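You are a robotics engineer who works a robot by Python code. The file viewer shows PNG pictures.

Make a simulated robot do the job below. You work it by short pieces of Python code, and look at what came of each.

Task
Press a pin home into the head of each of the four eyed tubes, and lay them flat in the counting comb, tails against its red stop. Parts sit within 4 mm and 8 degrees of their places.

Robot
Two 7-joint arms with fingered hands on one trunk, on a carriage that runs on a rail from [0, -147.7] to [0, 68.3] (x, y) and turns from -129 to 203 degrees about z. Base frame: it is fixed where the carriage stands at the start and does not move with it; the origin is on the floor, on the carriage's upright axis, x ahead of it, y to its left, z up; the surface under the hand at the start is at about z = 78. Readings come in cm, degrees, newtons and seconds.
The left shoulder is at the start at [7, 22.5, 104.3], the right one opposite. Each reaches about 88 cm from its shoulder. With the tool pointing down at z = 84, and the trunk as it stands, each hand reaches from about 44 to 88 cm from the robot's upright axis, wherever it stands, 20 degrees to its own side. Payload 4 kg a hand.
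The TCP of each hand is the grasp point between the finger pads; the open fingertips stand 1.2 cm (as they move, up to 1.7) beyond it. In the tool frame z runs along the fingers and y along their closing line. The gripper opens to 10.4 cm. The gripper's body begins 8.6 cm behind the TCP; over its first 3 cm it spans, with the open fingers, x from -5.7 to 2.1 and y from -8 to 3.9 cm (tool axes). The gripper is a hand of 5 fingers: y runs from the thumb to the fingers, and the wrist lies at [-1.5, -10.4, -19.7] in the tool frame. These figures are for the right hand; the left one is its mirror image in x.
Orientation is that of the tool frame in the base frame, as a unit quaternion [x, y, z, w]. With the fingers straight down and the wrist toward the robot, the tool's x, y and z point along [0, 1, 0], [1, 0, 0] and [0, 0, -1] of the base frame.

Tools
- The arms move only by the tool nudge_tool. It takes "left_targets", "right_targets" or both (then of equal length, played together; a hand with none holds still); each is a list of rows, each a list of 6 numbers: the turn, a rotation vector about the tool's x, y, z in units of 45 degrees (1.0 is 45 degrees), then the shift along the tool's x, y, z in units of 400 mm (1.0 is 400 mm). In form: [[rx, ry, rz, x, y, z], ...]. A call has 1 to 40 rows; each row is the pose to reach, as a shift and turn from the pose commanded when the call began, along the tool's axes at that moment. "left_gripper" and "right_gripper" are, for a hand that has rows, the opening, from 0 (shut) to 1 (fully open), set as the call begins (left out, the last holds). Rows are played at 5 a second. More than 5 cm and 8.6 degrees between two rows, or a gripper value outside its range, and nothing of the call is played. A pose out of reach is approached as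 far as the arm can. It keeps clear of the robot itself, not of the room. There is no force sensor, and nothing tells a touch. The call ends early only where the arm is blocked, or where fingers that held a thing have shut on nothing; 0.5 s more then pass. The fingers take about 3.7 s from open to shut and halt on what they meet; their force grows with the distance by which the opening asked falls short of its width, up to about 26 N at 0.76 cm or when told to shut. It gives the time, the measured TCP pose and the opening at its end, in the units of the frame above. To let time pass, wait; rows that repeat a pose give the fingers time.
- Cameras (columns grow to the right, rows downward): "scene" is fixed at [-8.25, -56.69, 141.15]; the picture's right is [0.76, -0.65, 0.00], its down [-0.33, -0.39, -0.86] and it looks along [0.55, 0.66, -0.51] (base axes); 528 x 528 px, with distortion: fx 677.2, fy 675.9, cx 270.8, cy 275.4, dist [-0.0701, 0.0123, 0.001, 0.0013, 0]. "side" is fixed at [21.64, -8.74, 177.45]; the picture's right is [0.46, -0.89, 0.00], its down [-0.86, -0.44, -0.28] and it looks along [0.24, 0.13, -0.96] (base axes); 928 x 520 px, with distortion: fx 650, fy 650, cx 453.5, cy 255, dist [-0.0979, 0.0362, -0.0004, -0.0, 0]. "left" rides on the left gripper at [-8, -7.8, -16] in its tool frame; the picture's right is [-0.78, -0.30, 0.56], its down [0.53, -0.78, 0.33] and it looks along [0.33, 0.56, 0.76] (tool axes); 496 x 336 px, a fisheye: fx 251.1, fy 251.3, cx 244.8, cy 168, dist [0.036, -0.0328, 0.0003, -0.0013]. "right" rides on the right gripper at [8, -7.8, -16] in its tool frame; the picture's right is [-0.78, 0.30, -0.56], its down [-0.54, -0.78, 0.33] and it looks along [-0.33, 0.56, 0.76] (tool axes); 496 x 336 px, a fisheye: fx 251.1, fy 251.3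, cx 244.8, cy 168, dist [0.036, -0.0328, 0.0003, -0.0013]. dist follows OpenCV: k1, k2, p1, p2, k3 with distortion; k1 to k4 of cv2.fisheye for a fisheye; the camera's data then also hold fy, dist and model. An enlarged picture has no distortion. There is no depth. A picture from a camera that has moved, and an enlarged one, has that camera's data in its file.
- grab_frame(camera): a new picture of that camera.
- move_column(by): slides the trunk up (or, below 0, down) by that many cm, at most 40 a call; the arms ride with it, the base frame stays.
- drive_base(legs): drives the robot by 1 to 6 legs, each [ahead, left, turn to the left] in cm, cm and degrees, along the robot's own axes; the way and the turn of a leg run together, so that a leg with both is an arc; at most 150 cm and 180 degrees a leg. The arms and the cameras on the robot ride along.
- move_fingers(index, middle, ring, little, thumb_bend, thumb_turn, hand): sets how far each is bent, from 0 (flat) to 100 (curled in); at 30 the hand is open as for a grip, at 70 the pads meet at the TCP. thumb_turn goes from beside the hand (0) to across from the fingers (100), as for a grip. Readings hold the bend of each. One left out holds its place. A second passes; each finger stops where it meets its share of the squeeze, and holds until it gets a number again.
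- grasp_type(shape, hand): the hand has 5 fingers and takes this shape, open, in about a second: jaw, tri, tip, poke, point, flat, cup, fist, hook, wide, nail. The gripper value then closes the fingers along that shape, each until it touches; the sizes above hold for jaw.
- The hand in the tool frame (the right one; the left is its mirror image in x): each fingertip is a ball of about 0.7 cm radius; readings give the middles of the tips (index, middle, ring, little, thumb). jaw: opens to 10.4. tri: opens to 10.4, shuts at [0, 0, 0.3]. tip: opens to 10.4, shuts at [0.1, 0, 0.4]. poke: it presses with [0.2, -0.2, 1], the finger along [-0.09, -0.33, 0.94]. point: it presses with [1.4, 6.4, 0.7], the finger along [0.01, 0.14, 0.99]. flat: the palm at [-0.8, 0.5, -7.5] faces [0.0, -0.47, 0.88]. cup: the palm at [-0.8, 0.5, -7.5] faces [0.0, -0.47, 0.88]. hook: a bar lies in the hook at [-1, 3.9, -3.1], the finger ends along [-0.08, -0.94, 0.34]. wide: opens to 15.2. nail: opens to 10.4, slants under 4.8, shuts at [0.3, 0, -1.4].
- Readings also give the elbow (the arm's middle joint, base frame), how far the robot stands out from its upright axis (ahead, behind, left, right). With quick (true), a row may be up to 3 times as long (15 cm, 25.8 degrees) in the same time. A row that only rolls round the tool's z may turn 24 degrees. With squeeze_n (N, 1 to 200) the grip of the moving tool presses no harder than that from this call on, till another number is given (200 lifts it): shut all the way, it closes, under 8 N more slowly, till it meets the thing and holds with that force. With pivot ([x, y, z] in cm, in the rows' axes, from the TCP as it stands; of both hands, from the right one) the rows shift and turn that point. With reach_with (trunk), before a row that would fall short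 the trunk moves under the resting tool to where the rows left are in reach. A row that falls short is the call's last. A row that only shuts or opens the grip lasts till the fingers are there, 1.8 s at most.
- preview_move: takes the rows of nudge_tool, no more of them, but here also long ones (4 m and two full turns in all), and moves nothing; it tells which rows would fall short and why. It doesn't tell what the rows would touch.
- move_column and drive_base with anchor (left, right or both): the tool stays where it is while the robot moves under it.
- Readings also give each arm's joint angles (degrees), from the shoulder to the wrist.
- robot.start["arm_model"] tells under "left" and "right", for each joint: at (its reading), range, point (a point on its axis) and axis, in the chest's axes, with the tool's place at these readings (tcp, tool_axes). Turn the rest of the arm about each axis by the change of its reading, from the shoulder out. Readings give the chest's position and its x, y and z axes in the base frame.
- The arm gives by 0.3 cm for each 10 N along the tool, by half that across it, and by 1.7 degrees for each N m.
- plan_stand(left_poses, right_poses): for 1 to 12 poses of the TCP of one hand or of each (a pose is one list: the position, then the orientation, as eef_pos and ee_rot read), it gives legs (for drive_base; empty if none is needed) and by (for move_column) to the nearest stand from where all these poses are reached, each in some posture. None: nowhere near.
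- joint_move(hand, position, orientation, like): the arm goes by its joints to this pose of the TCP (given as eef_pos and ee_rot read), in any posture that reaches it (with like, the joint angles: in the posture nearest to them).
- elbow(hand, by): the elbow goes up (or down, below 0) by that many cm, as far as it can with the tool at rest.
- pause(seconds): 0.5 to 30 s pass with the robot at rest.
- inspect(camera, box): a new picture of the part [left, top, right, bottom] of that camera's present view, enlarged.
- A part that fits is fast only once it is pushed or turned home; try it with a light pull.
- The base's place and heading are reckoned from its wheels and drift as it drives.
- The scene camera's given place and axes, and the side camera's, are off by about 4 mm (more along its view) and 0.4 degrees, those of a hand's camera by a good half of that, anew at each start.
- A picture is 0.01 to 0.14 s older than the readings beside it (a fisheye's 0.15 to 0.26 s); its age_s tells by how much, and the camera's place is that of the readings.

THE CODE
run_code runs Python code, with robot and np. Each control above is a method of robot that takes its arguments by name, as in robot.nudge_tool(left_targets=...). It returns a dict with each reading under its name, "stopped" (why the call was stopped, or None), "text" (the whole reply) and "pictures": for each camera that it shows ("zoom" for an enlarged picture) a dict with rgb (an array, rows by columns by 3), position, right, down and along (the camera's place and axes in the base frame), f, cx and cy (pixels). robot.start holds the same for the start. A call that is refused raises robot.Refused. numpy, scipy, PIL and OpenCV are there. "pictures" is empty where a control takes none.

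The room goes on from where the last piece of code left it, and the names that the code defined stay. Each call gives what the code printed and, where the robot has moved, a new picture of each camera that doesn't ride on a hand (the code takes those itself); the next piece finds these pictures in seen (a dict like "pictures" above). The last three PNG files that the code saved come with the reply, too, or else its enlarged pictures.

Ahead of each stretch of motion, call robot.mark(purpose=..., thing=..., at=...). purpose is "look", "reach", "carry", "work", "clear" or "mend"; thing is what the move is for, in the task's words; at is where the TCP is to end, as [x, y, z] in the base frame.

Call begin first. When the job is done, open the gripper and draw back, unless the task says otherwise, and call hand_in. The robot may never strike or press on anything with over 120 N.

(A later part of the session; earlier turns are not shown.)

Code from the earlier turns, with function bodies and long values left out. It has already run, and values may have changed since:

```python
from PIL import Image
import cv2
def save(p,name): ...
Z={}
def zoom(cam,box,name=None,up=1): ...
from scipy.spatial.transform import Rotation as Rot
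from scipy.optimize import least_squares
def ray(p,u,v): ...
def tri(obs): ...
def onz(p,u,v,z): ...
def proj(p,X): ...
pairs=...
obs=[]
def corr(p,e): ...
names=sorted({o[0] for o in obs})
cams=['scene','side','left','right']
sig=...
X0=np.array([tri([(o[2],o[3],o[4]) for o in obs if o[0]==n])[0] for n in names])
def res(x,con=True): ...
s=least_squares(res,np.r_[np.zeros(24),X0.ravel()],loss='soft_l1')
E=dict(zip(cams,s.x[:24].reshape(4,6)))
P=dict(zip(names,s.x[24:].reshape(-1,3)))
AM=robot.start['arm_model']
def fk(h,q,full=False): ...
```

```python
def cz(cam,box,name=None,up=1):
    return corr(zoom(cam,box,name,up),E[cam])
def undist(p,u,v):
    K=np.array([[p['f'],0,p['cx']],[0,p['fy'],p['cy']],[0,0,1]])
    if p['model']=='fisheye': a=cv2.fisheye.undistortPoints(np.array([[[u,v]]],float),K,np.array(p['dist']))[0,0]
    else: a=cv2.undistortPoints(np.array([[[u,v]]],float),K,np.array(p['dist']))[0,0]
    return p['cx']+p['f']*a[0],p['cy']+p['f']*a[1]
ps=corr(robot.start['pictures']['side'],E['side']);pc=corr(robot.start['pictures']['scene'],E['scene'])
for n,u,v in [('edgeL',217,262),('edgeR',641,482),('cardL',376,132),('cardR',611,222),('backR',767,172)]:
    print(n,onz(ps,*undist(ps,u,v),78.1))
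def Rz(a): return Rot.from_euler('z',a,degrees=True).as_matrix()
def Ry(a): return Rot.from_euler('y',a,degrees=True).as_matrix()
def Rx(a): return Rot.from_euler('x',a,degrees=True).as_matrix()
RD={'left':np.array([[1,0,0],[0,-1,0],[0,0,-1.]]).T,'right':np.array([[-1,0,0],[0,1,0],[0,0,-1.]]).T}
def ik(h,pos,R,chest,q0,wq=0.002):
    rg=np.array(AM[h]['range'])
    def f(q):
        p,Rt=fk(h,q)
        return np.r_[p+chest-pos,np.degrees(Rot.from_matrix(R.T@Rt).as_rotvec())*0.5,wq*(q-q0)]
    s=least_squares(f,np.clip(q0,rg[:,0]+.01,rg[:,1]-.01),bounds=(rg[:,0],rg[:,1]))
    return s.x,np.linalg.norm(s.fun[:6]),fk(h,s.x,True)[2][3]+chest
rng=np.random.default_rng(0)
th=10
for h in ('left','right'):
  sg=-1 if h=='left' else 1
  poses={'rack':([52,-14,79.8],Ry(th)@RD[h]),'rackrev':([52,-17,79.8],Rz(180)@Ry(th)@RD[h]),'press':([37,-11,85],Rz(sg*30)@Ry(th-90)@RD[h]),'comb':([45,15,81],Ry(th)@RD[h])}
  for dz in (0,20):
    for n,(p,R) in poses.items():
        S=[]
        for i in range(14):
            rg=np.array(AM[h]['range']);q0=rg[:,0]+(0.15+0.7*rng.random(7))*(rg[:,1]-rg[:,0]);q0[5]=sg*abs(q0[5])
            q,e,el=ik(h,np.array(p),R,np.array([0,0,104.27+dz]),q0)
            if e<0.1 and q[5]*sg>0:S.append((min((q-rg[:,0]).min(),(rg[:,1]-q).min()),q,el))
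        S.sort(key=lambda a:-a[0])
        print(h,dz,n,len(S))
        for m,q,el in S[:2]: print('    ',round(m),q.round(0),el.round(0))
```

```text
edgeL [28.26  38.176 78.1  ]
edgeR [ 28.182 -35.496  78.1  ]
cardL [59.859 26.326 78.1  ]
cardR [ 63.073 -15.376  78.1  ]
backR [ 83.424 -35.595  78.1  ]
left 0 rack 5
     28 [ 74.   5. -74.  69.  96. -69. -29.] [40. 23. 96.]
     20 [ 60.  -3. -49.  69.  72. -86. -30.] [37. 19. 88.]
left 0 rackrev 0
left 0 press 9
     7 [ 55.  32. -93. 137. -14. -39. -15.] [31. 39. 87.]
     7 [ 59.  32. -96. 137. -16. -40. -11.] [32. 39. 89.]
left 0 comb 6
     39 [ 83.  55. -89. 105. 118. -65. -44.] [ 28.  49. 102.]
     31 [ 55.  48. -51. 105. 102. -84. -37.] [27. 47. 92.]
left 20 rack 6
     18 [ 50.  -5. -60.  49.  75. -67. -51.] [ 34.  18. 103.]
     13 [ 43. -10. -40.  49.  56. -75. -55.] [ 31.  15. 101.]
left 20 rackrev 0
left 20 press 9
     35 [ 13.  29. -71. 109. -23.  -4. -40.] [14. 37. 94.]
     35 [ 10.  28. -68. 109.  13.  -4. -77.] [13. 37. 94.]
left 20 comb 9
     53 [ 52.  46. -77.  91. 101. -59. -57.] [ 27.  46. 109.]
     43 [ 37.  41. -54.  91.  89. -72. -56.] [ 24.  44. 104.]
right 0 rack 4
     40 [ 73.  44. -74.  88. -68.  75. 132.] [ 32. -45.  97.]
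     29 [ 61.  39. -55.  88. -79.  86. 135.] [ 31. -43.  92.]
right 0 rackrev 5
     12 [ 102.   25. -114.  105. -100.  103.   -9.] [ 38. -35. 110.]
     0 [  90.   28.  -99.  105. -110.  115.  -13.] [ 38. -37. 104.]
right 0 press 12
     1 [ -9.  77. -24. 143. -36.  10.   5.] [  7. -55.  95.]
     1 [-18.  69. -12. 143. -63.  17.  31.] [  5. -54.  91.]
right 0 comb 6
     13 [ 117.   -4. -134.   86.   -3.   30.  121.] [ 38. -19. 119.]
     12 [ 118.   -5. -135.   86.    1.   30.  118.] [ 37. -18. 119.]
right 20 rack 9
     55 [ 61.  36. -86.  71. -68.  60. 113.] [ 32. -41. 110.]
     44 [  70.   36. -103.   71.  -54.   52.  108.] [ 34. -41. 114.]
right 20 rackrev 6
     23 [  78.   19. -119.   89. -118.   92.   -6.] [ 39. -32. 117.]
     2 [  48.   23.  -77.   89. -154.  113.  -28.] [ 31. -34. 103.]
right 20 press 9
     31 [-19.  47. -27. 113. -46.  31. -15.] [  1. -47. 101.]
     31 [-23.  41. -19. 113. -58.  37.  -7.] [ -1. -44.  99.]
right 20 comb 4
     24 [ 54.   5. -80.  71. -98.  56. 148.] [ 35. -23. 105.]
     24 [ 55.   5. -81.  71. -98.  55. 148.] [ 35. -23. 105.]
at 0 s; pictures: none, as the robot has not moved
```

```python
C={k:corr(v,E[{'sc':'scene','si':'side','r_':'right','l_':'left'}[k[:2]]]) for k,v in Z.items()}
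print('rack');
for n,a,b,c,d in [('nearrib front',378,403,596,433),('nearrib back',395,391,606,413),('farrib front',478,328,650,311),('farrib back',494,316,660,291)]:
    print(n,*tri([(C['sc_rack'],a,b),(C['si_rack'],c,d)]))
for u,v in [(107,235),(112,317),(125,219),(230,218),(235,310)]:
    print('cam',onz(C['si_hand'],u,v,119.5)-[52.35,-33.17,101.9],onz(C['si_hand'],u,v,118)-[52.35,-33.17,101.9])
from scipy.spatial.transform import Slerp
cmd={h:[np.array(robot.start[h+'_eef_pos'],float),Rot.from_quat([2**-.5,2**-.5,0,0]).as_matrix()] for h in('left','right')}
def torows(start,poses):
    p0,R0=start
    return [list(map(float,np.r_[np.degrees(Rot.from_matrix(R0.T@R).as_rotvec())/45,R0.T@(np.array(p)-p0)/40])) for p,R in poses]
def lin(start,ways,dp=4.0,da=8.0):
    out=[];p0,R0=start
    for p,R in ways:
        p=np.array(p,float);rv=Rot.from_matrix(R0.T@R).as_rotvec()
        n=max(1,int(np.ceil(max(np.linalg.norm(p-p0)/dp,np.degrees(np.linalg.norm(rv))/da)-1e-9)))
        for i in range(1,n+1): out.append((p0+(p-p0)*i/n,R0@Rot.from_rotvec(rv*i/n).as_matrix()))
        p0,R0=p,R
    return out
th=13
Rg=Ry(th)@RD['left'];Rp=Rz(-32)@Ry(th-90)@RD['left']
for yp in(-6.2,-15.2):
    ways=[([52,-11.2,84],Rg),([52,-11.2,80],Rg),([52,-11.2,84],Rg),([37,yp,88],Rp),([37,yp,84.8],Rp),([37,yp,88],Rp),([45,10.7,85],Rg),([45,10.7,81],Rg)]
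    r=robot.preview_move(left_targets=torows(cmd['left'],ways));print(r['text'],list(r.keys()))
    q=np.array(AM['left']['at']);st=cmd['left']
    for w in ways:
        for p,R in lin(st,[w]):
            q,e,el=ik('left',p,R,np.array([0,0,104.27]),q,0.01)
        st=(np.array(w[0],float),w[1]);print(w[0],q.round(0),round(e,2),el.round(0))
```

```text
rack
nearrib front [ 49.361 -21.942  79.447] [0.005, 0.005]
nearrib back [ 50.079 -21.964  79.458] [0.012, 0.012]
farrib front [ 53.732 -21.935  79.524] [0.029, 0.029]
farrib back [ 54.454 -21.952  79.553] [0.018, 0.018]
cam [-8.708 10.23  17.6  ] [-8.137  9.86  16.1  ]
cam [-10.512   9.413  17.6  ] [-9.987  9.022 16.1  ]
cam [-8.147  9.989 17.6  ] [-7.562  9.613 16.1  ]
cam [-6.993  7.776 17.6  ] [-6.377  7.343 16.1  ]
cam [-9.041  6.898 17.6  ] [-8.479  6.442 16.1  ]
left hand would fall short: row 7 (row 7: joint 4 at its end (1 is at the shoulder); short by 18.9 cm and 104.0 degrees; another posture of the arm reaches the last pose; with reach_with the robot looks for a place from which the rows are in reach)
left fingertips at the last pose, as now bent (base frame): [[44.4, 5.0, 80.9], [46.0, 4.9, 80.4], [47.7, 4.8, 80.5], [49.6, 5.1, 82.0], [45.0, 16.7, 80.9]] ['stopped', 'text', 'left hand would fall short', 'left fingertips at the last pose, as now bent (base frame)', 'pictures']
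[52, -11.2, 84] [ 65.   1. -50.  71.  81. -89. -27.] 0.01 [38. 22. 91.]
[52, -11.2, 80] [ 62.   2. -52.  71.  80. -86. -30.] 0.0 [38. 22. 89.]
[52, -11.2, 84] [ 65.   1. -50.  71.  81. -89. -27.] 0.0 [38. 22. 91.]
[37, -6.2, 88] [ 32.  37. -60. 144.  28. -39. -60.] 0.07 [23. 42. 81.]
[37, -6.2, 84.8] [ 28.  39. -62. 141.  25. -34. -62.] 0.0 [21. 42. 80.]
[37, -6.2, 88] [ 32.  37. -60. 144.  28. -39. -60.] 0.07 [23. 42. 81.]
[45, 10.7, 85] [ 60.  40. -49. 104. 102. -89. -28.] 0.0 [31. 43. 92.]
[45, 10.7, 81] [ 56.  40. -51. 103.  99. -86. -31.] 0.0 [30. 43. 90.]
every row is in reach
left fingertips at the last pose, as now bent (base frame): [[44.4, 5.0, 80.9], [46.0, 4.9, 80.4], [47.7, 4.8, 80.5], [49.6, 5.1, 82.0], [45.0, 16.7, 80.9]] ['stopped', 'text', 'every row is in reach', 'left fingertips at the last pose, as now bent (base frame)', 'pictures']
[52, -11.2, 84] [ 65.   1. -50.  71.  81. -89. -27.] 0.01 [38. 22. 91.]
[52, -11.2, 80] [ 62.   2. -52.  71.  80. -86. -30.] 0.0 [38. 22. 89.]
[52, -11.2, 84] [ 65.   1. -50.  71.  81. -89. -27.] 0.0 [38. 22. 91.]
[37, -15.2, 88] [ 40.  20. -71. 135.  14. -47. -49.] 0.0 [28. 32. 80.]
[37, -15.2, 84.8] [ 36.  22. -73. 132.  11. -42. -50.] 0.0 [26. 33. 78.]
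[37, -15.2, 88] [ 40.  20. -71. 135.  14. -47. -49.] 0.0 [28. 32. 80.]
[45, 10.7, 85] [ 58.  39. -47. 104. 101. -90. -27.] 0.0 [31. 43. 91.]
[45, 10.7, 81] [ 54.  40. -49. 103.  98. -87. -31.] 0.0 [30. 43. 89.]
at 0 s; pictures: scene, side
```

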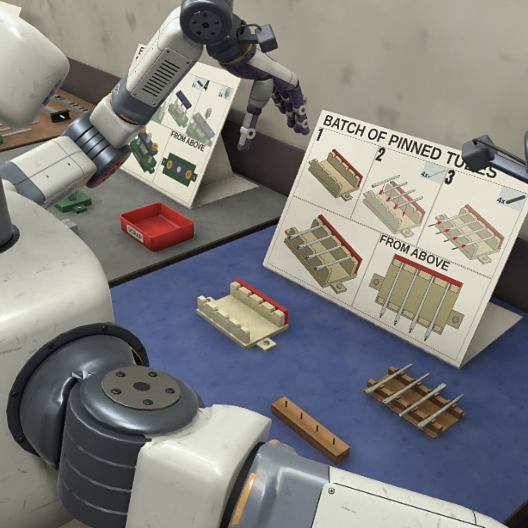

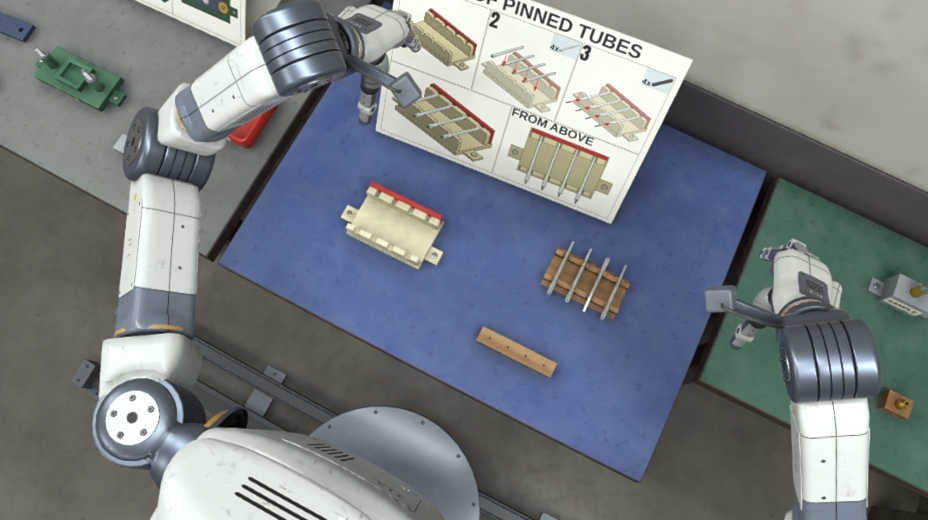

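```python
def segd(a,b,c,d):
    t=np.linspace(0,1,60)[:,None];A=a+(b-a)*t;B=c+(d-c)*t
    return np.linalg.norm(A[:,None]-B[None],axis=2).min()
_,_,pr,_=fk('right',AM['right']['at'],True)
def Jac(h,q):
    p,R,pts,ax=fk(h,q,True)
    return np.vstack([np.cross(ax,p-pts).T,ax.T])
sc=pc['position']
for hd,dz in [(-20,12),(-25,15),(-30,15),(-30,18),(-25,18),(-35,18)]:
    B=Rz(hd);ch=np.array([0,0,104.27+dz]);J=(B@pr.T).T+ch
    out=[]
    for n,T in [('pin',[[37,-6,81],[37,-15,81]]),('rack',[[47,-11,80],[52,-20,80],[47,-20,80]]),('comb',[[40,10,81],[40,20,81]])]:
        out.append((n,[round(min(segd(sc,np.array(t,float),J[a],J[b]) for t in T),1) for a,b in((1,3),(3,5))]))
    print(hd,dz,out)
    Rr=Rz(180)@Rg
    ways=[([52,-11.2,80],Rg),([37,-6.2,87],Rp),([45,10.7,81],Rg),([52,-20.2,80],Rg),([37,-15.2,85],Rp),([45,19.7,81],Rg),([52,-17,88],Rz(90)@Rg),([52,-17,80],Rr),([48,-14,88],Rz(90)@Rg),([37,-9.2,85],Rp)]
    q=np.array(AM['left']['at']);st=(B@cmd['left'][0]+[0,0,dz],B@cmd['left'][1])
    for w in ways:
        for p,R in lin(st,[w]):
            q,e,el=ik('left',B.T@p,B.T@R,ch,q,0.01)
        st=(np.array(w[0],float),w[1])
        if hd in(-30,-25):print('    ',w[0],q.round(0),round(e,2),(B@el).round(0))
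```

```text
-20 12 [('pin', [np.float64(7.7), np.float64(12.2)]), ('rack', [np.float64(9.9), np.float64(8.4)]), ('comb', [np.float64(9.1), np.float64(17.2)])]
-25 15 [('pin', [np.float64(8.8), np.float64(10.0)]), ('rack', [np.float64(10.8), np.float64(7.0)]), ('comb', [np.float64(9.6), np.float64(14.1)])]
     [52, -11.2, 80] [ 38.  35. -45.  88.  78. -69. -30.] 0.01 [40. 26. 97.]
     [37, -6.2, 87] [-27.  46. -30. 135. -15.  -8. -47.] 0.01 [17. 43. 97.]
     [45, 10.7, 81] [  7.  74. -31. 112. 102. -54. -46.] 0.01 [ 32.  46. 109.]
     [52, -20.2, 80] [ 45.  22. -50.  77.  74. -68. -27.] 0.0 [42. 18. 97.]
     [37, -15.2, 85] [ -6.  37. -50. 127. -28. -19. -36.] 0.01 [22. 35. 91.]
     [45, 19.7, 81] [ 11.  91. -47. 108. 128. -45. -72.] 0.01 [ 32.  48. 119.]
     [52, -17, 88] [ 37.  20. -50. 112.   8. -99.  80.] 0.0 [39. 18. 94.]
     [52, -17, 80] [  30.  -23.  -16.   66.  -49. -115.  129.] 2.57 [25. -2. 93.]
     [48, -14, 88] [  14.    2.  -29.  122.  -15. -101.   52.] 0.0 [25. 13. 87.]
     [37, -9.2, 85] [ 13.  57. -77. 131. -66. -31.  15.] 0.0 [32. 40. 99.]
-30 15 [('pin', [np.float64(11.7), np.float64(8.3)]), ('rack', [np.float64(13.7), np.float64(5.8)]), ('comb', [np.float64(12.1), np.float64(12.1)])]
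     [52, -11.2, 80] [ 33.  42. -42.  93.  80. -67. -28.] 0.01 [42. 27. 98.]
     [37, -6.2, 87] [-38.  44. -21. 137. -21.  -5. -44.] 0.01 [17. 43. 98.]
     [45, 10.7, 81] [-55. 136. -14. 114.  49.  30.  32.] 0.01 [ 47.  27. 131.]
     [52, -20.2, 80] [-66. 147.  28. 103.   8.  11.  99.] 9.35 [ 50.  18. 129.]
     [37, -15.2, 85] [-66. 147.  13. 142. -50. -61.  62.] 12.2 [ 50.  18. 129.]
     [45, 19.7, 81] [ -65.  147.  -36.  118. -100.  -56.  172.] 5.09 [ 50.  20. 129.]
     [52, -17, 88] [-66. 147.  42. 121.  45. -57. 140.] 4.65 [ 50.  17. 130.]
     [52, -17, 80] [-66. 147.  41. 104. 100. -70. 172.] 19.43 [ 50.  17. 130.]
     [48, -14, 88] [-66. 147.  41. 129.  42. -63. 146.] 3.63 [ 50.  17. 130.]
     [37, -9.2, 85] [-66. 147.   2. 144. -59. -69.  64.] 10.81 [ 50.  19. 129.]
-30 18 [('pin', [np.float64(10.0), np.float64(7.5)]), ('rack', [np.float64(11.8), np.float64(5.3)]), ('comb', [np.float64(10.3), np.float64(10.9)])]
     [52, -11.2, 80] [ 32.  40. -43.  89.  80. -64. -32.] 0.01 [ 41.  27. 100.]
     [37, -6.2, 87] [-37.  40. -21. 131. -18.  -1. -49.] 0.01 [ 15.  42. 100.]
     [45, 10.7, 81] [-11.  78. -22. 111. 107. -45. -53.] 0.01 [ 34.  44. 114.]
     [52, -20.2, 80] [ 38.  27. -45.  79.  72. -66. -29.] 0.0 [42. 18. 99.]
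     [37, -15.2, 85] [-18.  32. -39. 123. -30. -11. -40.] 0.01 [19. 35. 94.]
     [45, 19.7, 81] [-55. 125. -21. 106.  35.  36.  34.] 0.01 [ 46.  32. 131.]
     [52, -17, 88] [-66. 147.  38. 121.  42. -53. 143.] 6.38 [ 50.  17. 133.]
     [52, -17, 80] [-66. 147.  38. 104. 100. -65. 172.] 20.85 [ 50.  17. 133.]
     [48, -14, 88] [-66. 147.  36. 128.  38. -59. 149.] 5.37 [ 50.  18. 133.]
     [37, -9.2, 85] [-66. 147.   1. 142. -60. -66.  66.] 12.89 [ 50.  19. 132.]
-25 18 [('pin', [np.float64(6.9), np.float64(9.3)]), ('rack', [np.float64(8.8), np.float64(6.6)]), ('comb', [np.float64(7.7), np.float64(13.1)])]
     [52, -11.2, 80] [ 36.  34. -47.  85.  78. -66. -33.] 0.01 [ 40.  26. 100.]
     [37, -6.2, 87] [-28.  43. -30. 130. -13.  -3. -52.] 0.01 [16. 42. 99.]
     [45, 10.7, 81] [  8.  71. -35. 109. 101. -52. -49.] 0.01 [ 32.  45. 111.]
     [52, -20.2, 80] [ 44.  22. -52.  74.  74. -64. -31.] 0.0 [ 41.  18. 100.]
     [37, -15.2, 85] [-10.  33. -46. 121. -28. -13. -39.] 0.01 [20. 35. 93.]
     [45, 19.7, 81] [ 10.  87. -48. 105. 125. -45. -74.] 0.01 [ 32.  47. 119.]
     [52, -17, 88] [ 32.  19. -48. 110.   4. -95.  78.] 0.0 [37. 18. 95.]
     [52, -17, 80] [  31.  -23.  -16.   61.  -46. -115.  134.] 0.74 [26. -2. 96.]
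     [48, -14, 88] [ 14.   8. -33. 119. -12. -97.  59.] 0.0 [26. 16. 90.]
     [37, -9.2, 85] [ 16.  55. -82. 125. -74. -33.  23.] 0.0 [ 33.  39. 102.]
-35 18 [('pin', [np.float64(13.2), np.float64(5.8)]), ('rack', [np.float64(14.9), np.float64(4.0)]), ('comb', [np.float64(13.1), np.float64(8.6)])]
at 0 s; pictures: none, as the robot has not moved
```

```python
robot.mark(purpose='reach',thing='first eyed tube',at=[51.7,-11.2,80.0])
r=robot.move_column(by=14);print(r['stopped'])
r=robot.drive_base(legs=[[0,0,-20]]);print(r['stopped'])
r=robot.grasp_type(shape='tri',hand='left');print(r['text'])
last=r
```

```text
None
None
t: 5.0
left_eef_pos: [59.03, -1.42, 120.18]
left_ee_rot: [0.819, 0.574, 0.0, 0.0]
left_width: 10.19
left_shape: tri
left_bend: [31.0, 30.0, 92.0, 93.0, 30.0, 97.0]
left_fingertips: [[-0.83, 5.76, 0.31], [0.9, 5.91, 0.4], [2.44, -0.76, -5.06], [3.7, -0.91, -5.64], [0.0, -5.91, 0.2]]
left_joint angles: [84.6, 33.7, -41.0, 102.6, 58.0, -115.2, 46.2]
left_elbow: [47.61, 25.54, 116.7]
right_eef_pos: [37.89, -49.01, 115.91]
right_ee_rot: [0.818, 0.575, 0.0, 0.0]
right_width: 10.39
right_shape: jaw
right_bend: [30.0, 30.0, 30.0, 30.0, 30.0, 97.0]
right_fingertips: [[0.57, 5.8, 0.36], [-1.13, 6.01, 0.44], [-2.79, 5.96, -0.01], [-4.32, 5.74, -1.86], [0.01, -5.92, 0.2]]
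right_joint angles: [74.2, 60.7, -35.9, 110.5, -110.1, 102.3, -144.1]
right_elbow: [5.5, -56.8, 114.67]
trunk travel left (down, up): [-67.5, 26.5]
robot x, y, heading: [0.3, 0.2, -19.9]
stands out: [69.6, 42.6, 89.2, 163.9]
chest position: [0.01, -0.03, 118.06]
chest axes: [[0.9404, -0.3402, 0.0], [0.3402, 0.9404, 0.0001], [0.0, -0.0001, 1.0]]
at 5 s; pictures: scene, side
```

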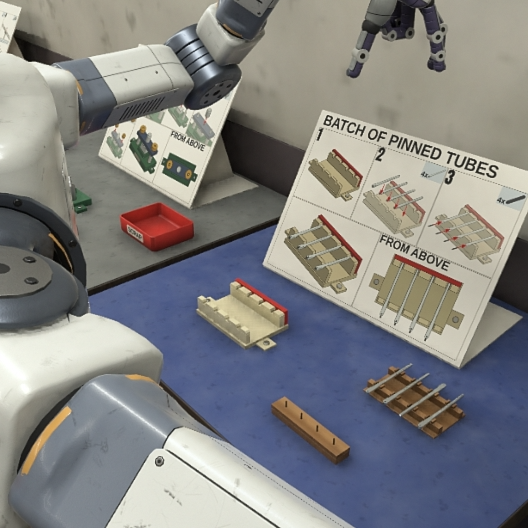

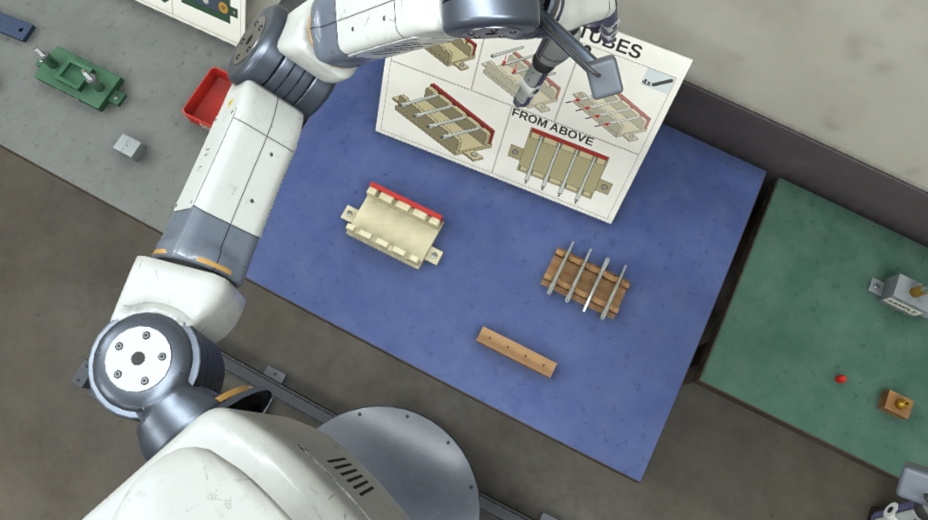

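```python
for h in cmd: cmd[h]=[np.array(last[h+'_eef_pos'],float),Rz(-19.89)@Rot.from_quat([2**-.5,2**-.5,0,0]).as_matrix()]
LOG=[]
def show(r,h='left'):
    Rm=Rot.from_quat(r[h+'_ee_rot']).as_matrix()
    print('t',r['t'],'stopped',r['stopped'],'pos',r[h+'_eef_pos'],'cmd',cmd[h][0],'drot',np.degrees(Rot.from_matrix(Rm@cmd[h][1].T).as_rotvec()).round(2))
    print('  w',r[h+'_width'],'tips',[r[h+'_fingertips'][i] for i in (0,1,4)],'q',r[h+'_joint angles'],'elbow',r[h+'_elbow'],'chest',r['chest position'])
def go(poses,h='left',grip=None,quiet=False,**kw):
    global last
    a={h+'_targets':torows(cmd[h],poses)}
    if grip is not None:a[h+'_gripper']=grip
    r=robot.nudge_tool(**a,**kw);last=r
    cmd[h]=[np.array(poses[-1][0],float),poses[-1][1].copy()]
    LOG.append((h,cmd[h][0].copy(),cmd[h][1].copy(),{k:v for k,v in r.items() if k!='pictures'}))
    if r['stopped']: print('STOPPED',r['text'])
    if not quiet: show(r,h)
    return r
from math import comb as nCk
def bez(start,ctrl,Rend,dp=4.5,da=8.0,r0=0.0,r1=1.0,nmin=2,Rmid=None):
    Pn=np.array([start[0]]+list(ctrl),float);k=len(Pn)-1
    rv=Rot.from_matrix(start[1].T@Rend).as_rotvec()
    for n in range(nmin,41):
        u=np.arange(n+1)/n;s=0.35*u+0.65*(3*u**2-2*u**3)
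        ps_=sum(nCk(k,i)*((1-s)**(k-i)*s**i)[:,None]*Pn[i] for i in range(k+1))
        w=np.clip((s-r0)/(r1-r0),0,1)
        Rs=[start[1]@Rot.from_rotvec(rv*x).as_matrix() if Rmid is None else Rmid(x) for x in w]
        dd=np.linalg.norm(np.diff(ps_,axis=0),axis=1).max()
        aa=max(np.degrees(Rot.from_matrix(a.T@b).magnitude()) for a,b in zip(Rs,Rs[1:]))
        if dd<=dp and aa<=da: return list(zip(ps_[1:],Rs[1:]))
    raise ValueError((dd,aa))
th=14
Rg=Ry(th)@RD['left'];Rp=Rz(-32)@Ry(th-90)@RD['left']
path=bez(cmd['left'],[[52,-11.2,100],[51.9,-11.23,82.4]],Rg,r1=0.9)
print(len(path),robot.preview_move(left_targets=torows(cmd['left'],path))['text'])
r=go(path,grip=0.15)
print(list(r['pictures'].keys()))
g=robot.grab_frame(camera='left')['pictures']['left'];save(g,'a.png');print({a:b for a,b in g.items() if a!='rgb'})
p1=cz('scene',[350,320,450,420],'b.png',1.8);p2=cz('side',[515,215,645,305],'c.png')
```

```text
14 every row is in reach
left fingertips at the last pose, as now bent (base frame): [[51.1, -17.0, 82.3], [52.7, -17.1, 81.8], [55.6, -10.4, 86.6], [56.9, -10.3, 86.9], [51.9, -5.3, 82.2]]
t 8.3 stopped None pos [52.05, -11.31, 82.42] cmd [ 51.9  -11.23  82.4 ] drot [0.13 0.01 0.1 ]
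  w 1.58 tips [[-0.78, 1.47, 0.41], [0.88, 1.52, 0.44], [-0.06, -1.64, 0.27]] q [48.6, 31.8, -55.5, 86.1, 84.2, -69.0, -27.6] elbow [41.69, 26.65, 98.9] chest [0.01, -0.02, 118.05]
[]
{'position': array([48.05, -3.55, 99.93]), 'right': array([-0.888,  0.296, -0.352]), 'down': array([ 0.438,  0.778, -0.451]), 'along': array([ 0.14 , -0.554, -0.82 ]), 'f': 251.1, 'cx': 244.8, 'cy': 168.0, 'fy': 251.3, 'dist': array([ 0.036, -0.033,  0.   , -0.001]), 'model': 'fisheye', 'age_s': 0.236}
at 8 s; pictures: scene, side, a.png, b.png, c.png
```

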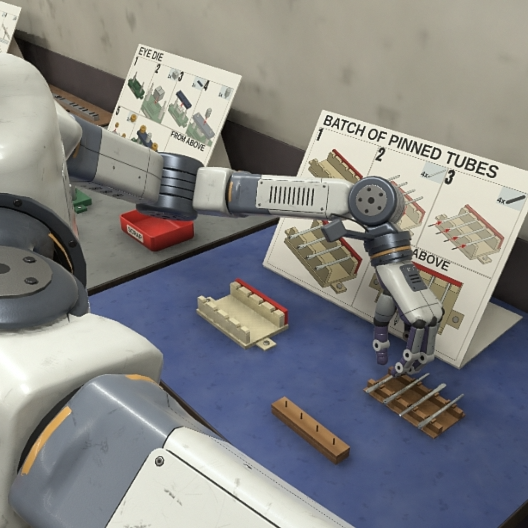

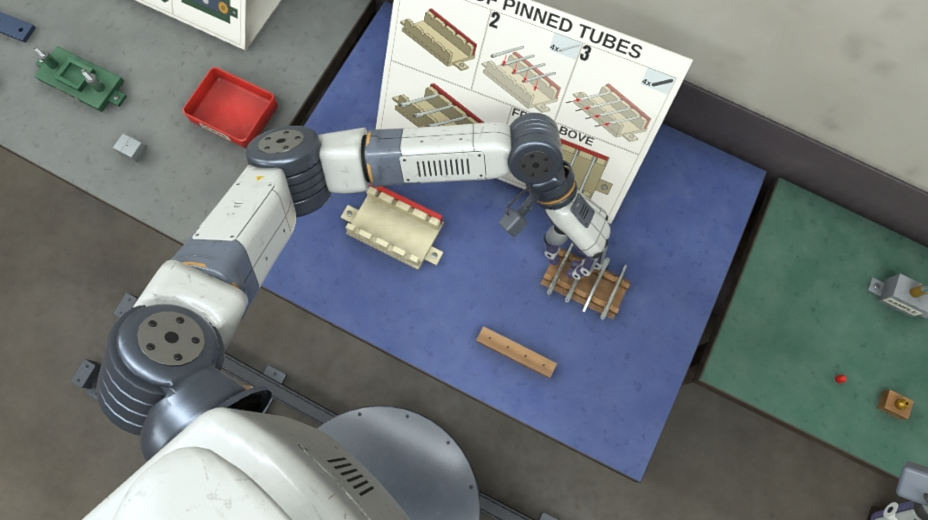

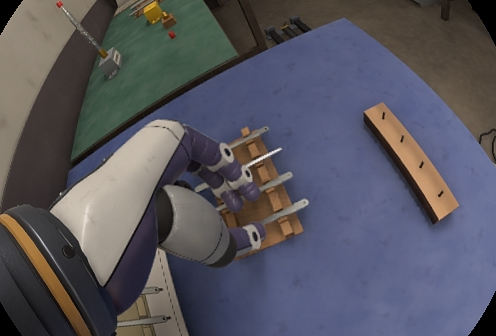

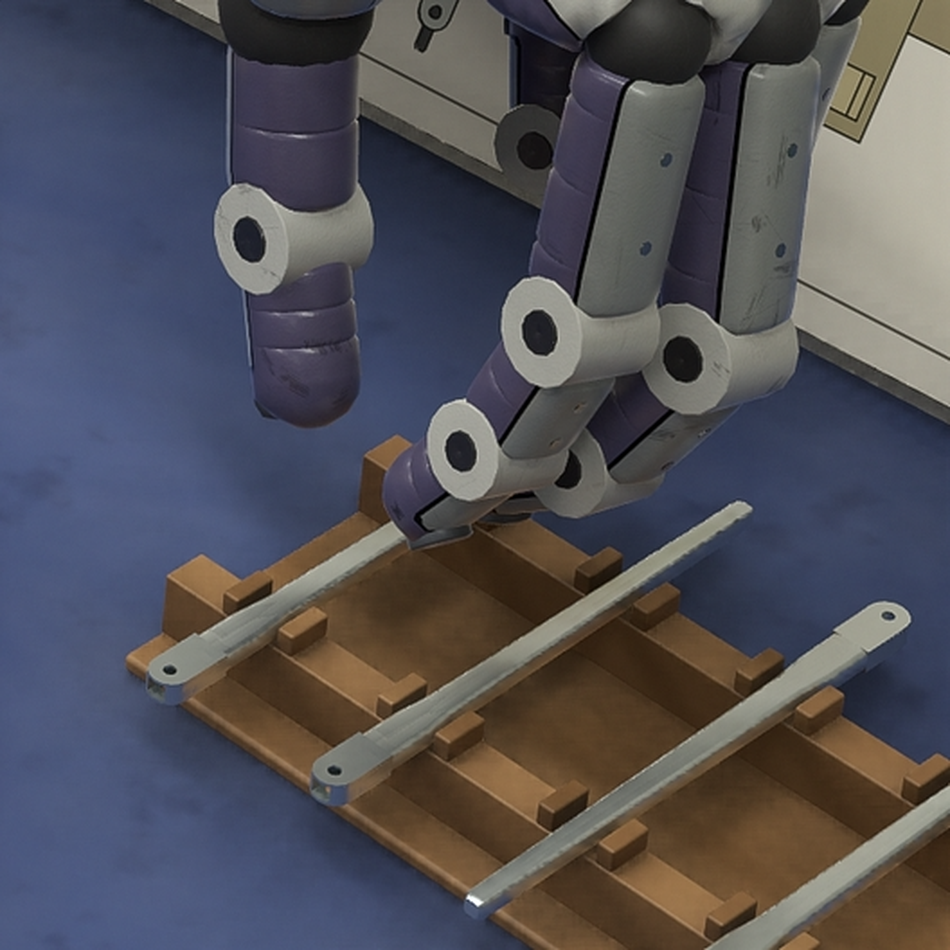

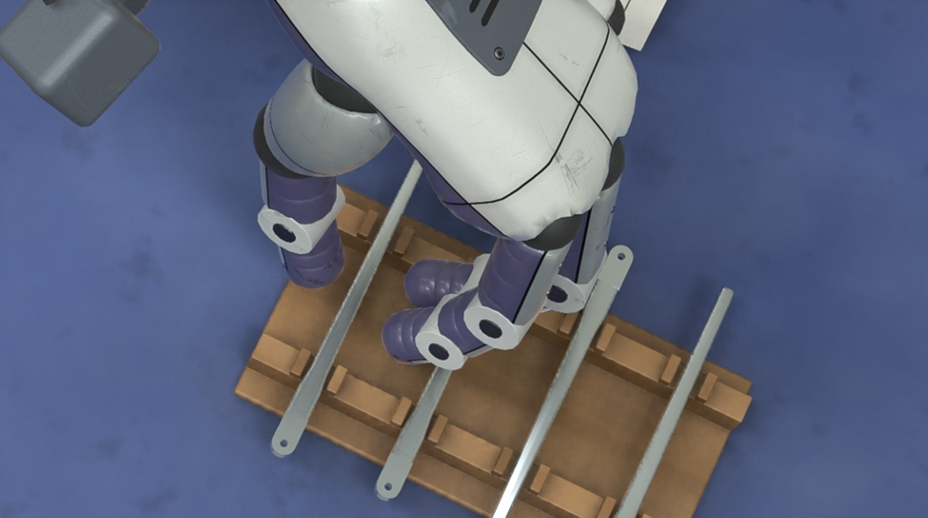

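```python
for n,a,b,c,d in [('iDIP',459,451,439,351),('iPIP',540,332,490,327),('tIP',250,238,284,232),('iball',435,492,410,336),('tball',306,374,315,260),('mPIP',683,360,557,294)]:
    X,e=tri([(p1,a/1.8,b/1.8),(p2,c,d)]);print(n,X,e,'tool',cmd['left'][1].T@(X-cmd['left'][0]))
h1=zoom('left',[200,120,330,265],'a.png',1.9);h2=zoom('left',[350,95,470,230],'b.png',1.9);print(h1['f'],h2['f'],h1['rgb'].shape)
print({a:b for a,b in h1.items() if a!='rgb'})
```

```text
iDIP [ 50.421 -13.657  83.952] [0.027, 0.027] tool [-1.81   2.427 -1.149]
iPIP [ 50.863 -14.433  86.308] [0.012, 0.012] tool [-1.952  3.203 -3.541]
tIP [51.382 -8.75  84.414] [0.008, 0.008] tool [-0.99  -2.48  -1.829]
iball [ 50.933 -12.911  82.465] [0.005, 0.005] tool [-0.954  1.681  0.171]
tball [51.703 -9.801 82.356] [0.02, 0.02] tool [-0.181 -1.429  0.09 ]
mPIP [ 52.637 -15.633  85.638] [0.03, 0.03] tool [-0.069  4.403 -3.32 ]
799.1 581.7 (496, 496, 3)
{'position': array([48.05, -3.55, 99.93]), 'right': array([-0.888,  0.296, -0.352]), 'down': array([ 0.438,  0.778, -0.451]), 'along': array([ 0.14 , -0.554, -0.82 ]), 'f': 799.1, 'cx': 175.5, 'cy': 159.6, 'age_s': 0.236}
at 8 s; pictures: a.png, b.png
```

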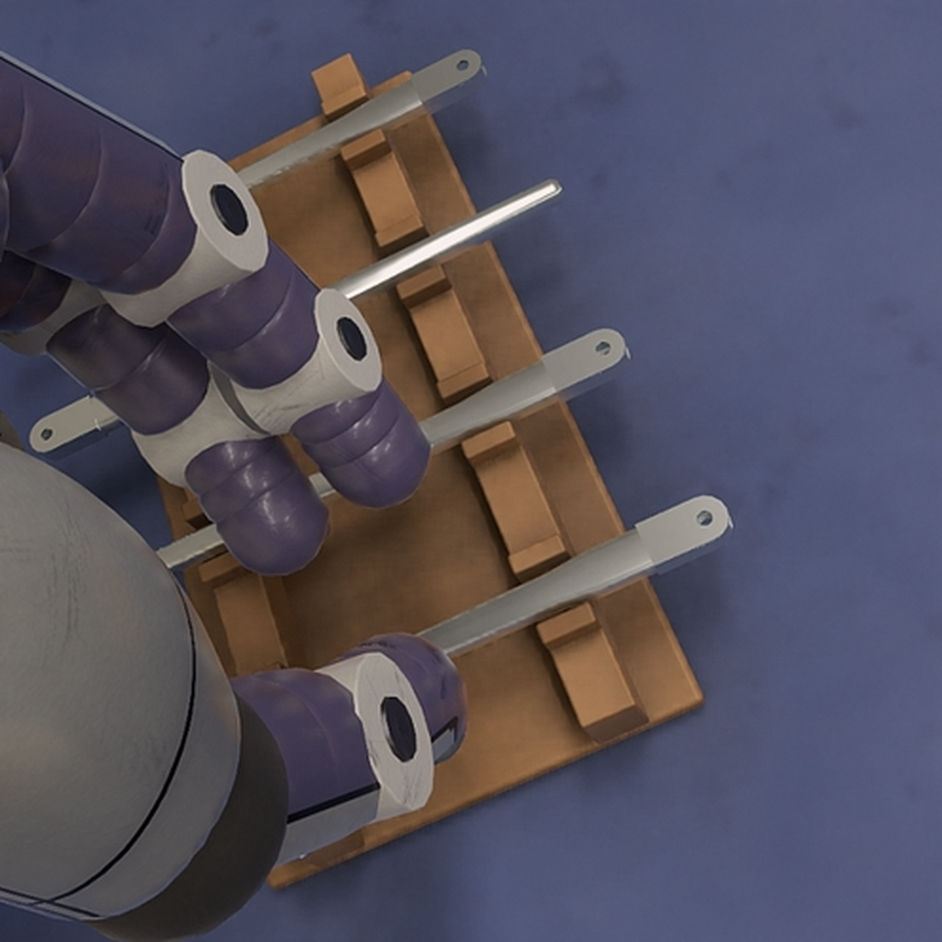

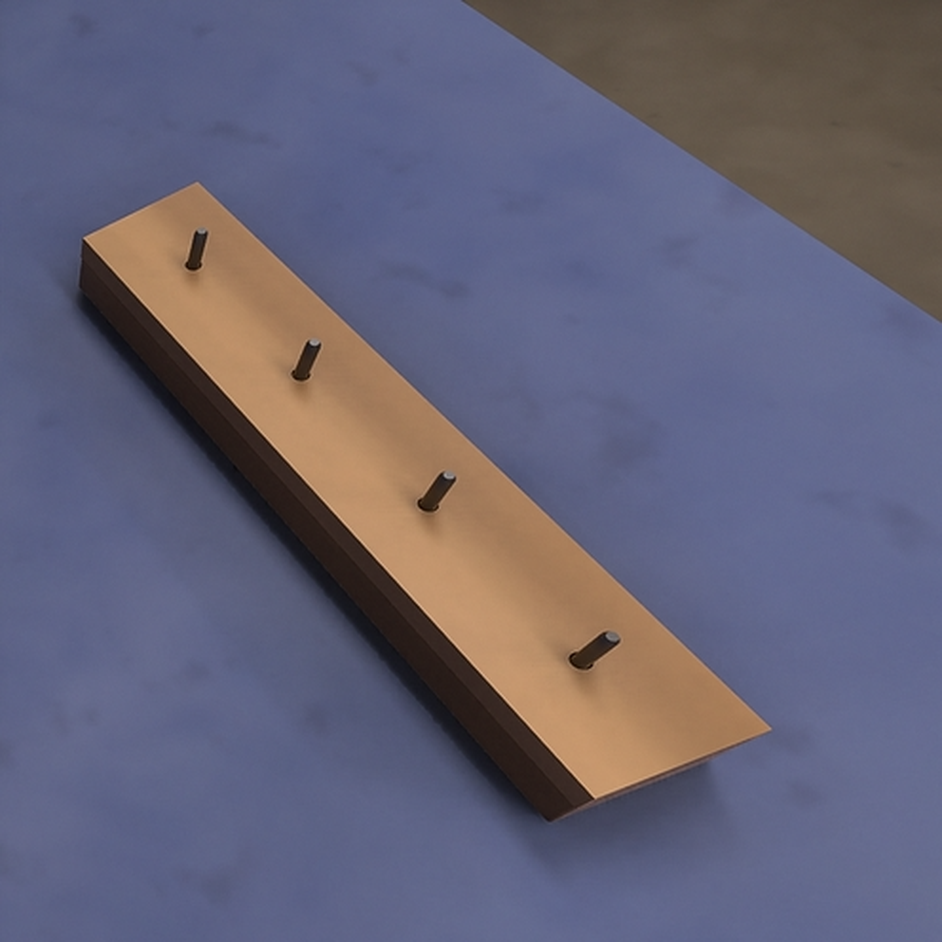

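```python
def upc(p,up):
    q=dict(p);im=Image.fromarray(p['rgb']);W=int(im.width*up);H=int(im.height*up);s=W/im.width
    q['rgb']=np.array(im.resize((W,H),Image.LANCZOS));q['f']=p['f']*s;q['cx']=(p['cx']+.5)*s-.5;q['cy']=(p['cy']+.5)*s-.5
    return q
H1=upc(h1,1.9);H2=upc(h2,1.9)
for n,u,v in [('eye1',705,518),('eye2',603.5,348),('eye3',47,434),('eye4',463,65),('b2',703,703)]: obs.append(('rack'+n,'h0',H1,u,v,1.2 if 'eye' in n else 5))
for n,u,v in [('top1',613,636.5),('top2',449.5,475),('top3',315.5,343.5),('top4',202.5,231.5),('bot1',581,661),('bot2',428,504.5),('bot3',301,374.5),('bot4',193.5,265),('c1',594,799),('c2',772,728),('c3',197,182),('c4',83,238)]: obs.append(('pin'+n,'h0',H2,u,v,1.2))
cams=['scene','side','left','right','h0'];sig['h0']=np.array([.3,.3,.3,.35,.35,.35])
def res(x):
    nc=len(cams);E=dict(zip(cams,x[:6*nc].reshape(nc,6)));P=dict(zip(names,x[6*nc:].reshape(-1,3)))
    r=[E[c]/sig[c] for c in cams]
    cc={}
    for n,c,p,u,v,w in obs:
        if id(p) not in cc: cc[id(p)]=corr(p,E[c])
        r.append((proj(cc[id(p)],P[n])-[u,v])/w)
    for g in (['pintop%d'%i for i in (1,2,3,4)],['rackeye%d'%i for i in (1,2,3,4)],['combr%d'%i for i in (1,2,3,4)],['pinc%d'%i for i in (1,2,3,4)]+['pinbot%d'%i for i in (1,2,3,4)]):
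        z=np.array([P[n][2] for n in g]);r.append((z-z.mean())/0.005)
    r.append([(np.linalg.norm(P['pinbot1']-P['pinbot4'])-9)/0.02])
    return np.concatenate(r)
s=least_squares(res,np.r_[np.concatenate([E.get(c,np.zeros(6)) for c in cams]),np.concatenate([P[n] for n in names])],loss='soft_l1')
nc=len(cams);E=dict(zip(cams,s.x[:6*nc].reshape(nc,6)));P=dict(zip(names,s.x[6*nc:].reshape(-1,3)))
print(s.cost);print(E)
for n in names: print(n,P[n])
def cz(cam,box,name=None,up=None,e=None):
    up=up or {'scene':1.8,'side':1,'left':1.9,'right':1.9}[cam]
    p=corr(upc(zoom(cam,box),up),E[cam] if e is None else e)
    if name: save(p,name)
    return p
p1=cz('scene',[350,320,450,420]);p2=cz('side',[515,215,645,305]);p3=corr(H1,E['h0'])
def ov(p,name,balls=(),pts=(),lines=()):
    im=p['rgb'].copy();I=lambda a:tuple(int(round(x*16)) for x in a)
    for X,rad in balls:
        X=np.array(X);d=X-p['position'];D=np.linalg.norm(d);d/=D;a=np.cross(d,[.3,.5,.8]);a/=np.linalg.norm(a);b=np.cross(d,a)
        t=np.linspace(0,2*np.pi,40)
        for u in proj(p,X+rad*(np.cos(t)[:,None]*a+np.sin(t)[:,None]*b)): cv2.circle(im,I(u),16,(255,255,0),-1,cv2.LINE_AA,4)
    for X in pts: cv2.circle(im,I(proj(p,X)),32,(255,0,0),-1,cv2.LINE_AA,4)
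    for a,b in lines: cv2.line(im,I(proj(p,a)),I(proj(p,b)),(0,255,0),1,cv2.LINE_AA,4)
    Image.fromarray(im).save(name)
bi,e1=tri([(p1,435,492),(p2,410,336),(p3,377,453)]);bt,e2=tri([(p1,306,374),(p2,315,260),(p3,409,708)]);bm,e3=tri([(p2,431,283),(p3,275,522)])
for b,e in((bi,e1),(bm,e3),(bt,e2)): print(b,e,cmd['left'][1].T@(b-cmd['left'][0]))
for n,o in [('iDIP',[(p1,459,451),(p2,439,351),(p3,353,338)]),('iPIP',[(p1,540,332),(p2,490,327),(p3,231,209)]),('tIP',[(p1,250,238),(p2,284,232),(p3,401,728)])]:
    X,e=tri(o);print(n,X,e,cmd['left'][1].T@(X-cmd['left'][0]))
o,d=ray(p1,565,470);nx=cmd['left'][1][:,0];X=o+d*((bm-o)@nx-0.85)/(d@nx);print('mDIP',X,cmd['left'][1].T@(X-cmd['left'][0]))
for p,n in((p1,'a.png'),(p2,'b.png'),(p3,'c.png')): ov(p,n,balls=[(b,.68) for b in(bi,bm,bt)])
```

```text
14.502175355114337
{'scene': array([ 0.142,  0.01 , -0.316, -0.264, -0.083,  0.065]), 'side': array([-0.158,  0.003, -0.176, -0.013, -0.295,  0.152]), 'left': array([-0.006,  0.03 ,  0.174,  0.014, -0.054,  0.019]), 'right': array([ 0.138, -0.057, -0.159,  0.081,  0.079,  0.018]), 'h0': array([ 0.211,  0.038,  0.17 ,  0.282,  0.099, -0.01 ])}
combb1 [41.97   8.622 78.742]
combr1 [50.638 21.624 81.53 ]
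combr2 [49.934 21.6   81.53 ]
combr3 [49.911  8.844 81.53 ]
combr4 [50.63   8.876 81.53 ]
combs2 [45.058  7.483 78.727]
combt1 [43.897  6.474 78.348]
combt2 [46.211  6.488 78.388]
pinbot1 [37.037 -6.226 79.704]
pinbot2 [37.024 -9.233 79.704]
pinbot3 [ 37.026 -12.233  79.704]
pinbot4 [ 37.024 -15.221  79.705]
pinc1 [38.231 -4.544 79.703]
pinc2 [35.831 -4.544 79.704]
pinc3 [ 35.812 -16.913  79.703]
pinc4 [ 38.196 -16.921  79.702]
pintop1 [37.026 -6.232 80.701]
pintop2 [37.018 -9.224 80.7  ]
pintop3 [ 37.013 -12.213  80.7  ]
pintop4 [ 37.011 -15.205  80.7  ]
rackb1 [ 48.651 -22.016  78.279]
rackb2 [48.643 -9.468 78.27 ]
rackeye1 [ 47.517 -11.229  79.897]
rackeye2 [ 47.712 -14.23   79.897]
rackeye3 [ 56.459 -17.232  79.897]
rackeye4 [ 47.706 -20.228  79.897]
racktail1 [ 56.766 -11.242  79.752]
racktail2 [ 56.964 -14.239  79.768]
racktail3 [ 47.238 -17.217  79.727]
racktail4 [ 56.952 -20.233  79.74 ]
[ 50.991 -12.92   82.425] [0.022, 0.019, 0.037] [-0.888  1.69   0.195]
[ 52.672 -12.827  82.071] [0.031, 0.031] [0.829 1.597 0.133]
[51.784 -9.756 82.248] [0.032, 0.068, 0.091] [-0.076 -1.474  0.176]
iDIP [ 50.475 -13.682  83.944] [0.026, 0.039, 0.019] [-1.756  2.452 -1.153]
iPIP [ 50.894 -14.466  86.325] [0.015, 0.046, 0.037] [-1.926  3.236 -3.565]
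tIP [51.427 -8.761 84.408] [0.007, 0.033, 0.03] [-0.945 -2.469 -1.833]
mDIP [ 52.068 -14.361  83.164] [-0.021  3.131 -0.782]
at 8 s; pictures: a.png, b.png, c.png
```

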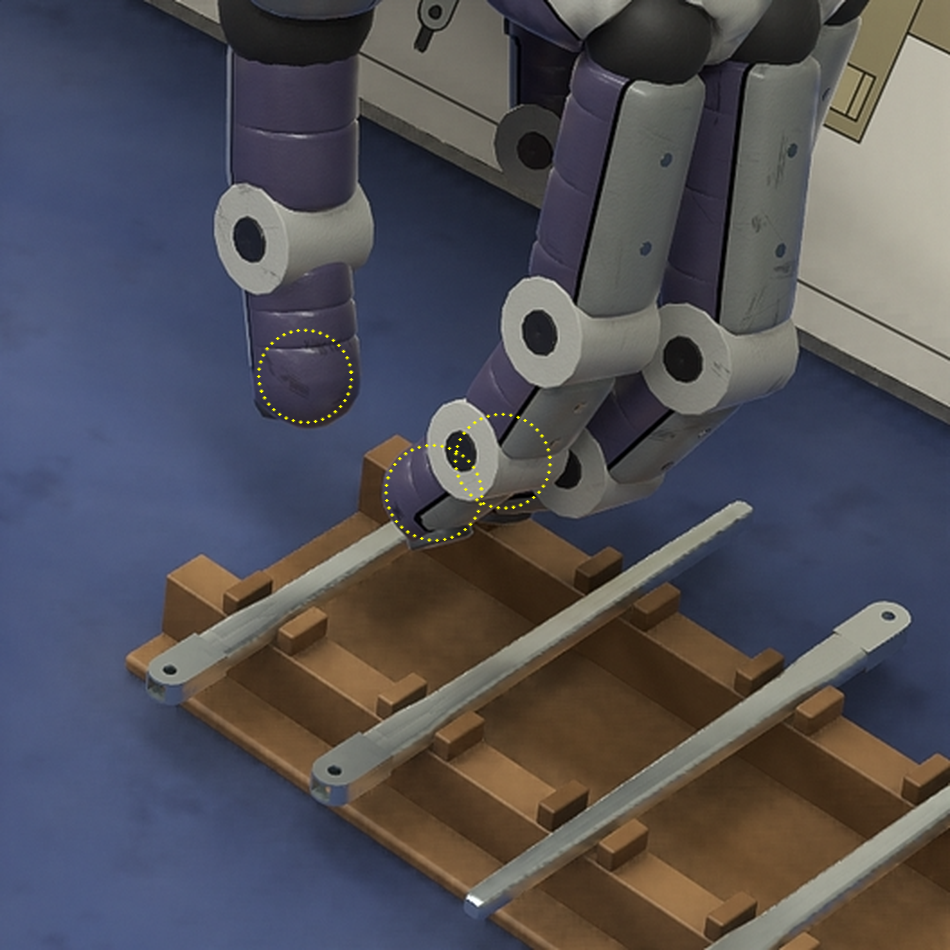

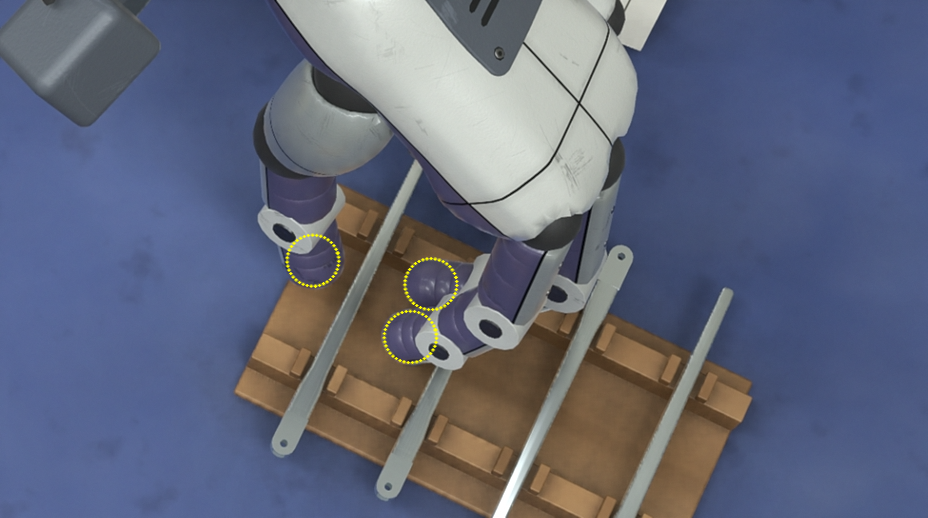

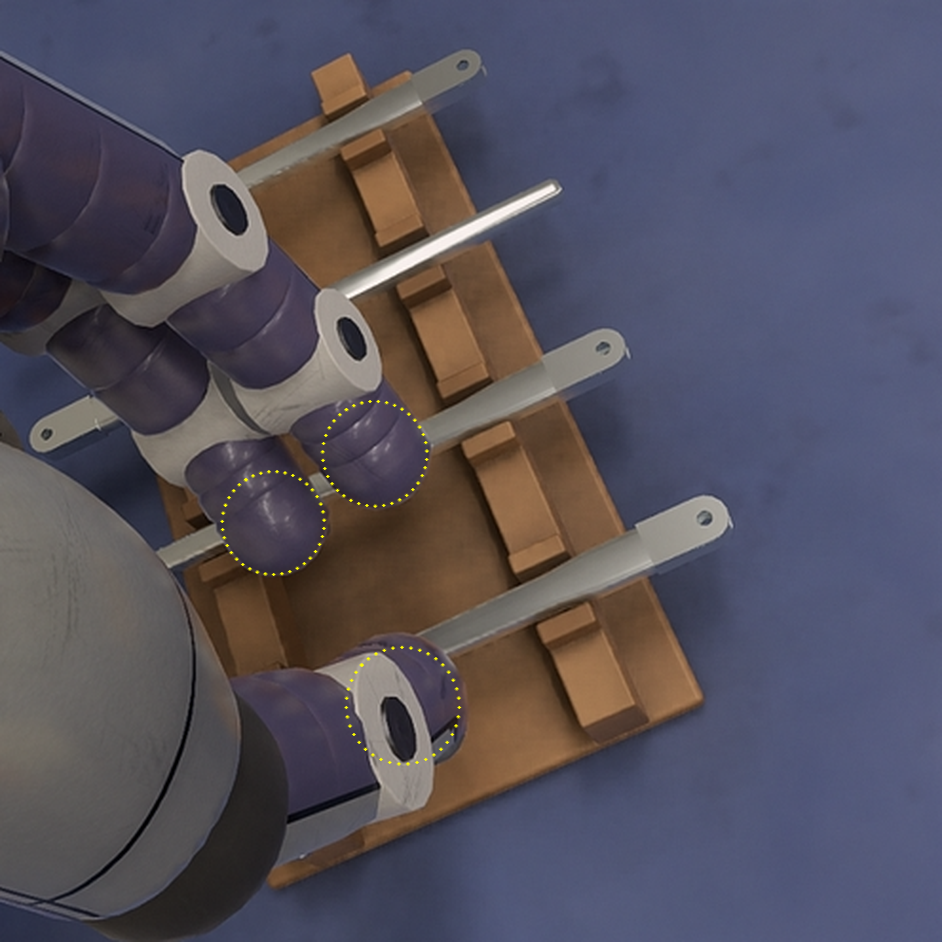

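```python
robot.mark(purpose='reach',thing='rightmost eyed tube',at=[52.03,-20.1,79.8])
path=bez(cmd['left'],[[52,-19,83],[52.03,-20.1,83],[52.03,-20.1,82],[52.03,-20.1,79.82]],Rg,dp=2.5)
print(len(path));r=go(path)
p1=cz('scene',[395,360,485,450],'a.png');p2=cz('side',[555,245,675,325],'b.png');p3=cz('left',[205,155,325,275],'c.png',e=E['h0'])
```

```text
9
t 10.7 stopped None pos [52.08, -20.08, 79.86] cmd [ 52.03 -20.1   79.82] drot [0.13 0.01 0.1 ]
  w 1.58 tips [[-0.78, 1.47, 0.41], [0.76, 1.47, 0.44], [-0.06, -1.64, 0.27]] q [52.1, 18.1, -59.7, 71.6, 80.4, -65.3, -28.4] elbow [42.09, 18.11, 98.6] chest [0.0, -0.02, 118.04]
at 11 s; pictures: scene, side, a.png, b.png, c.png
```

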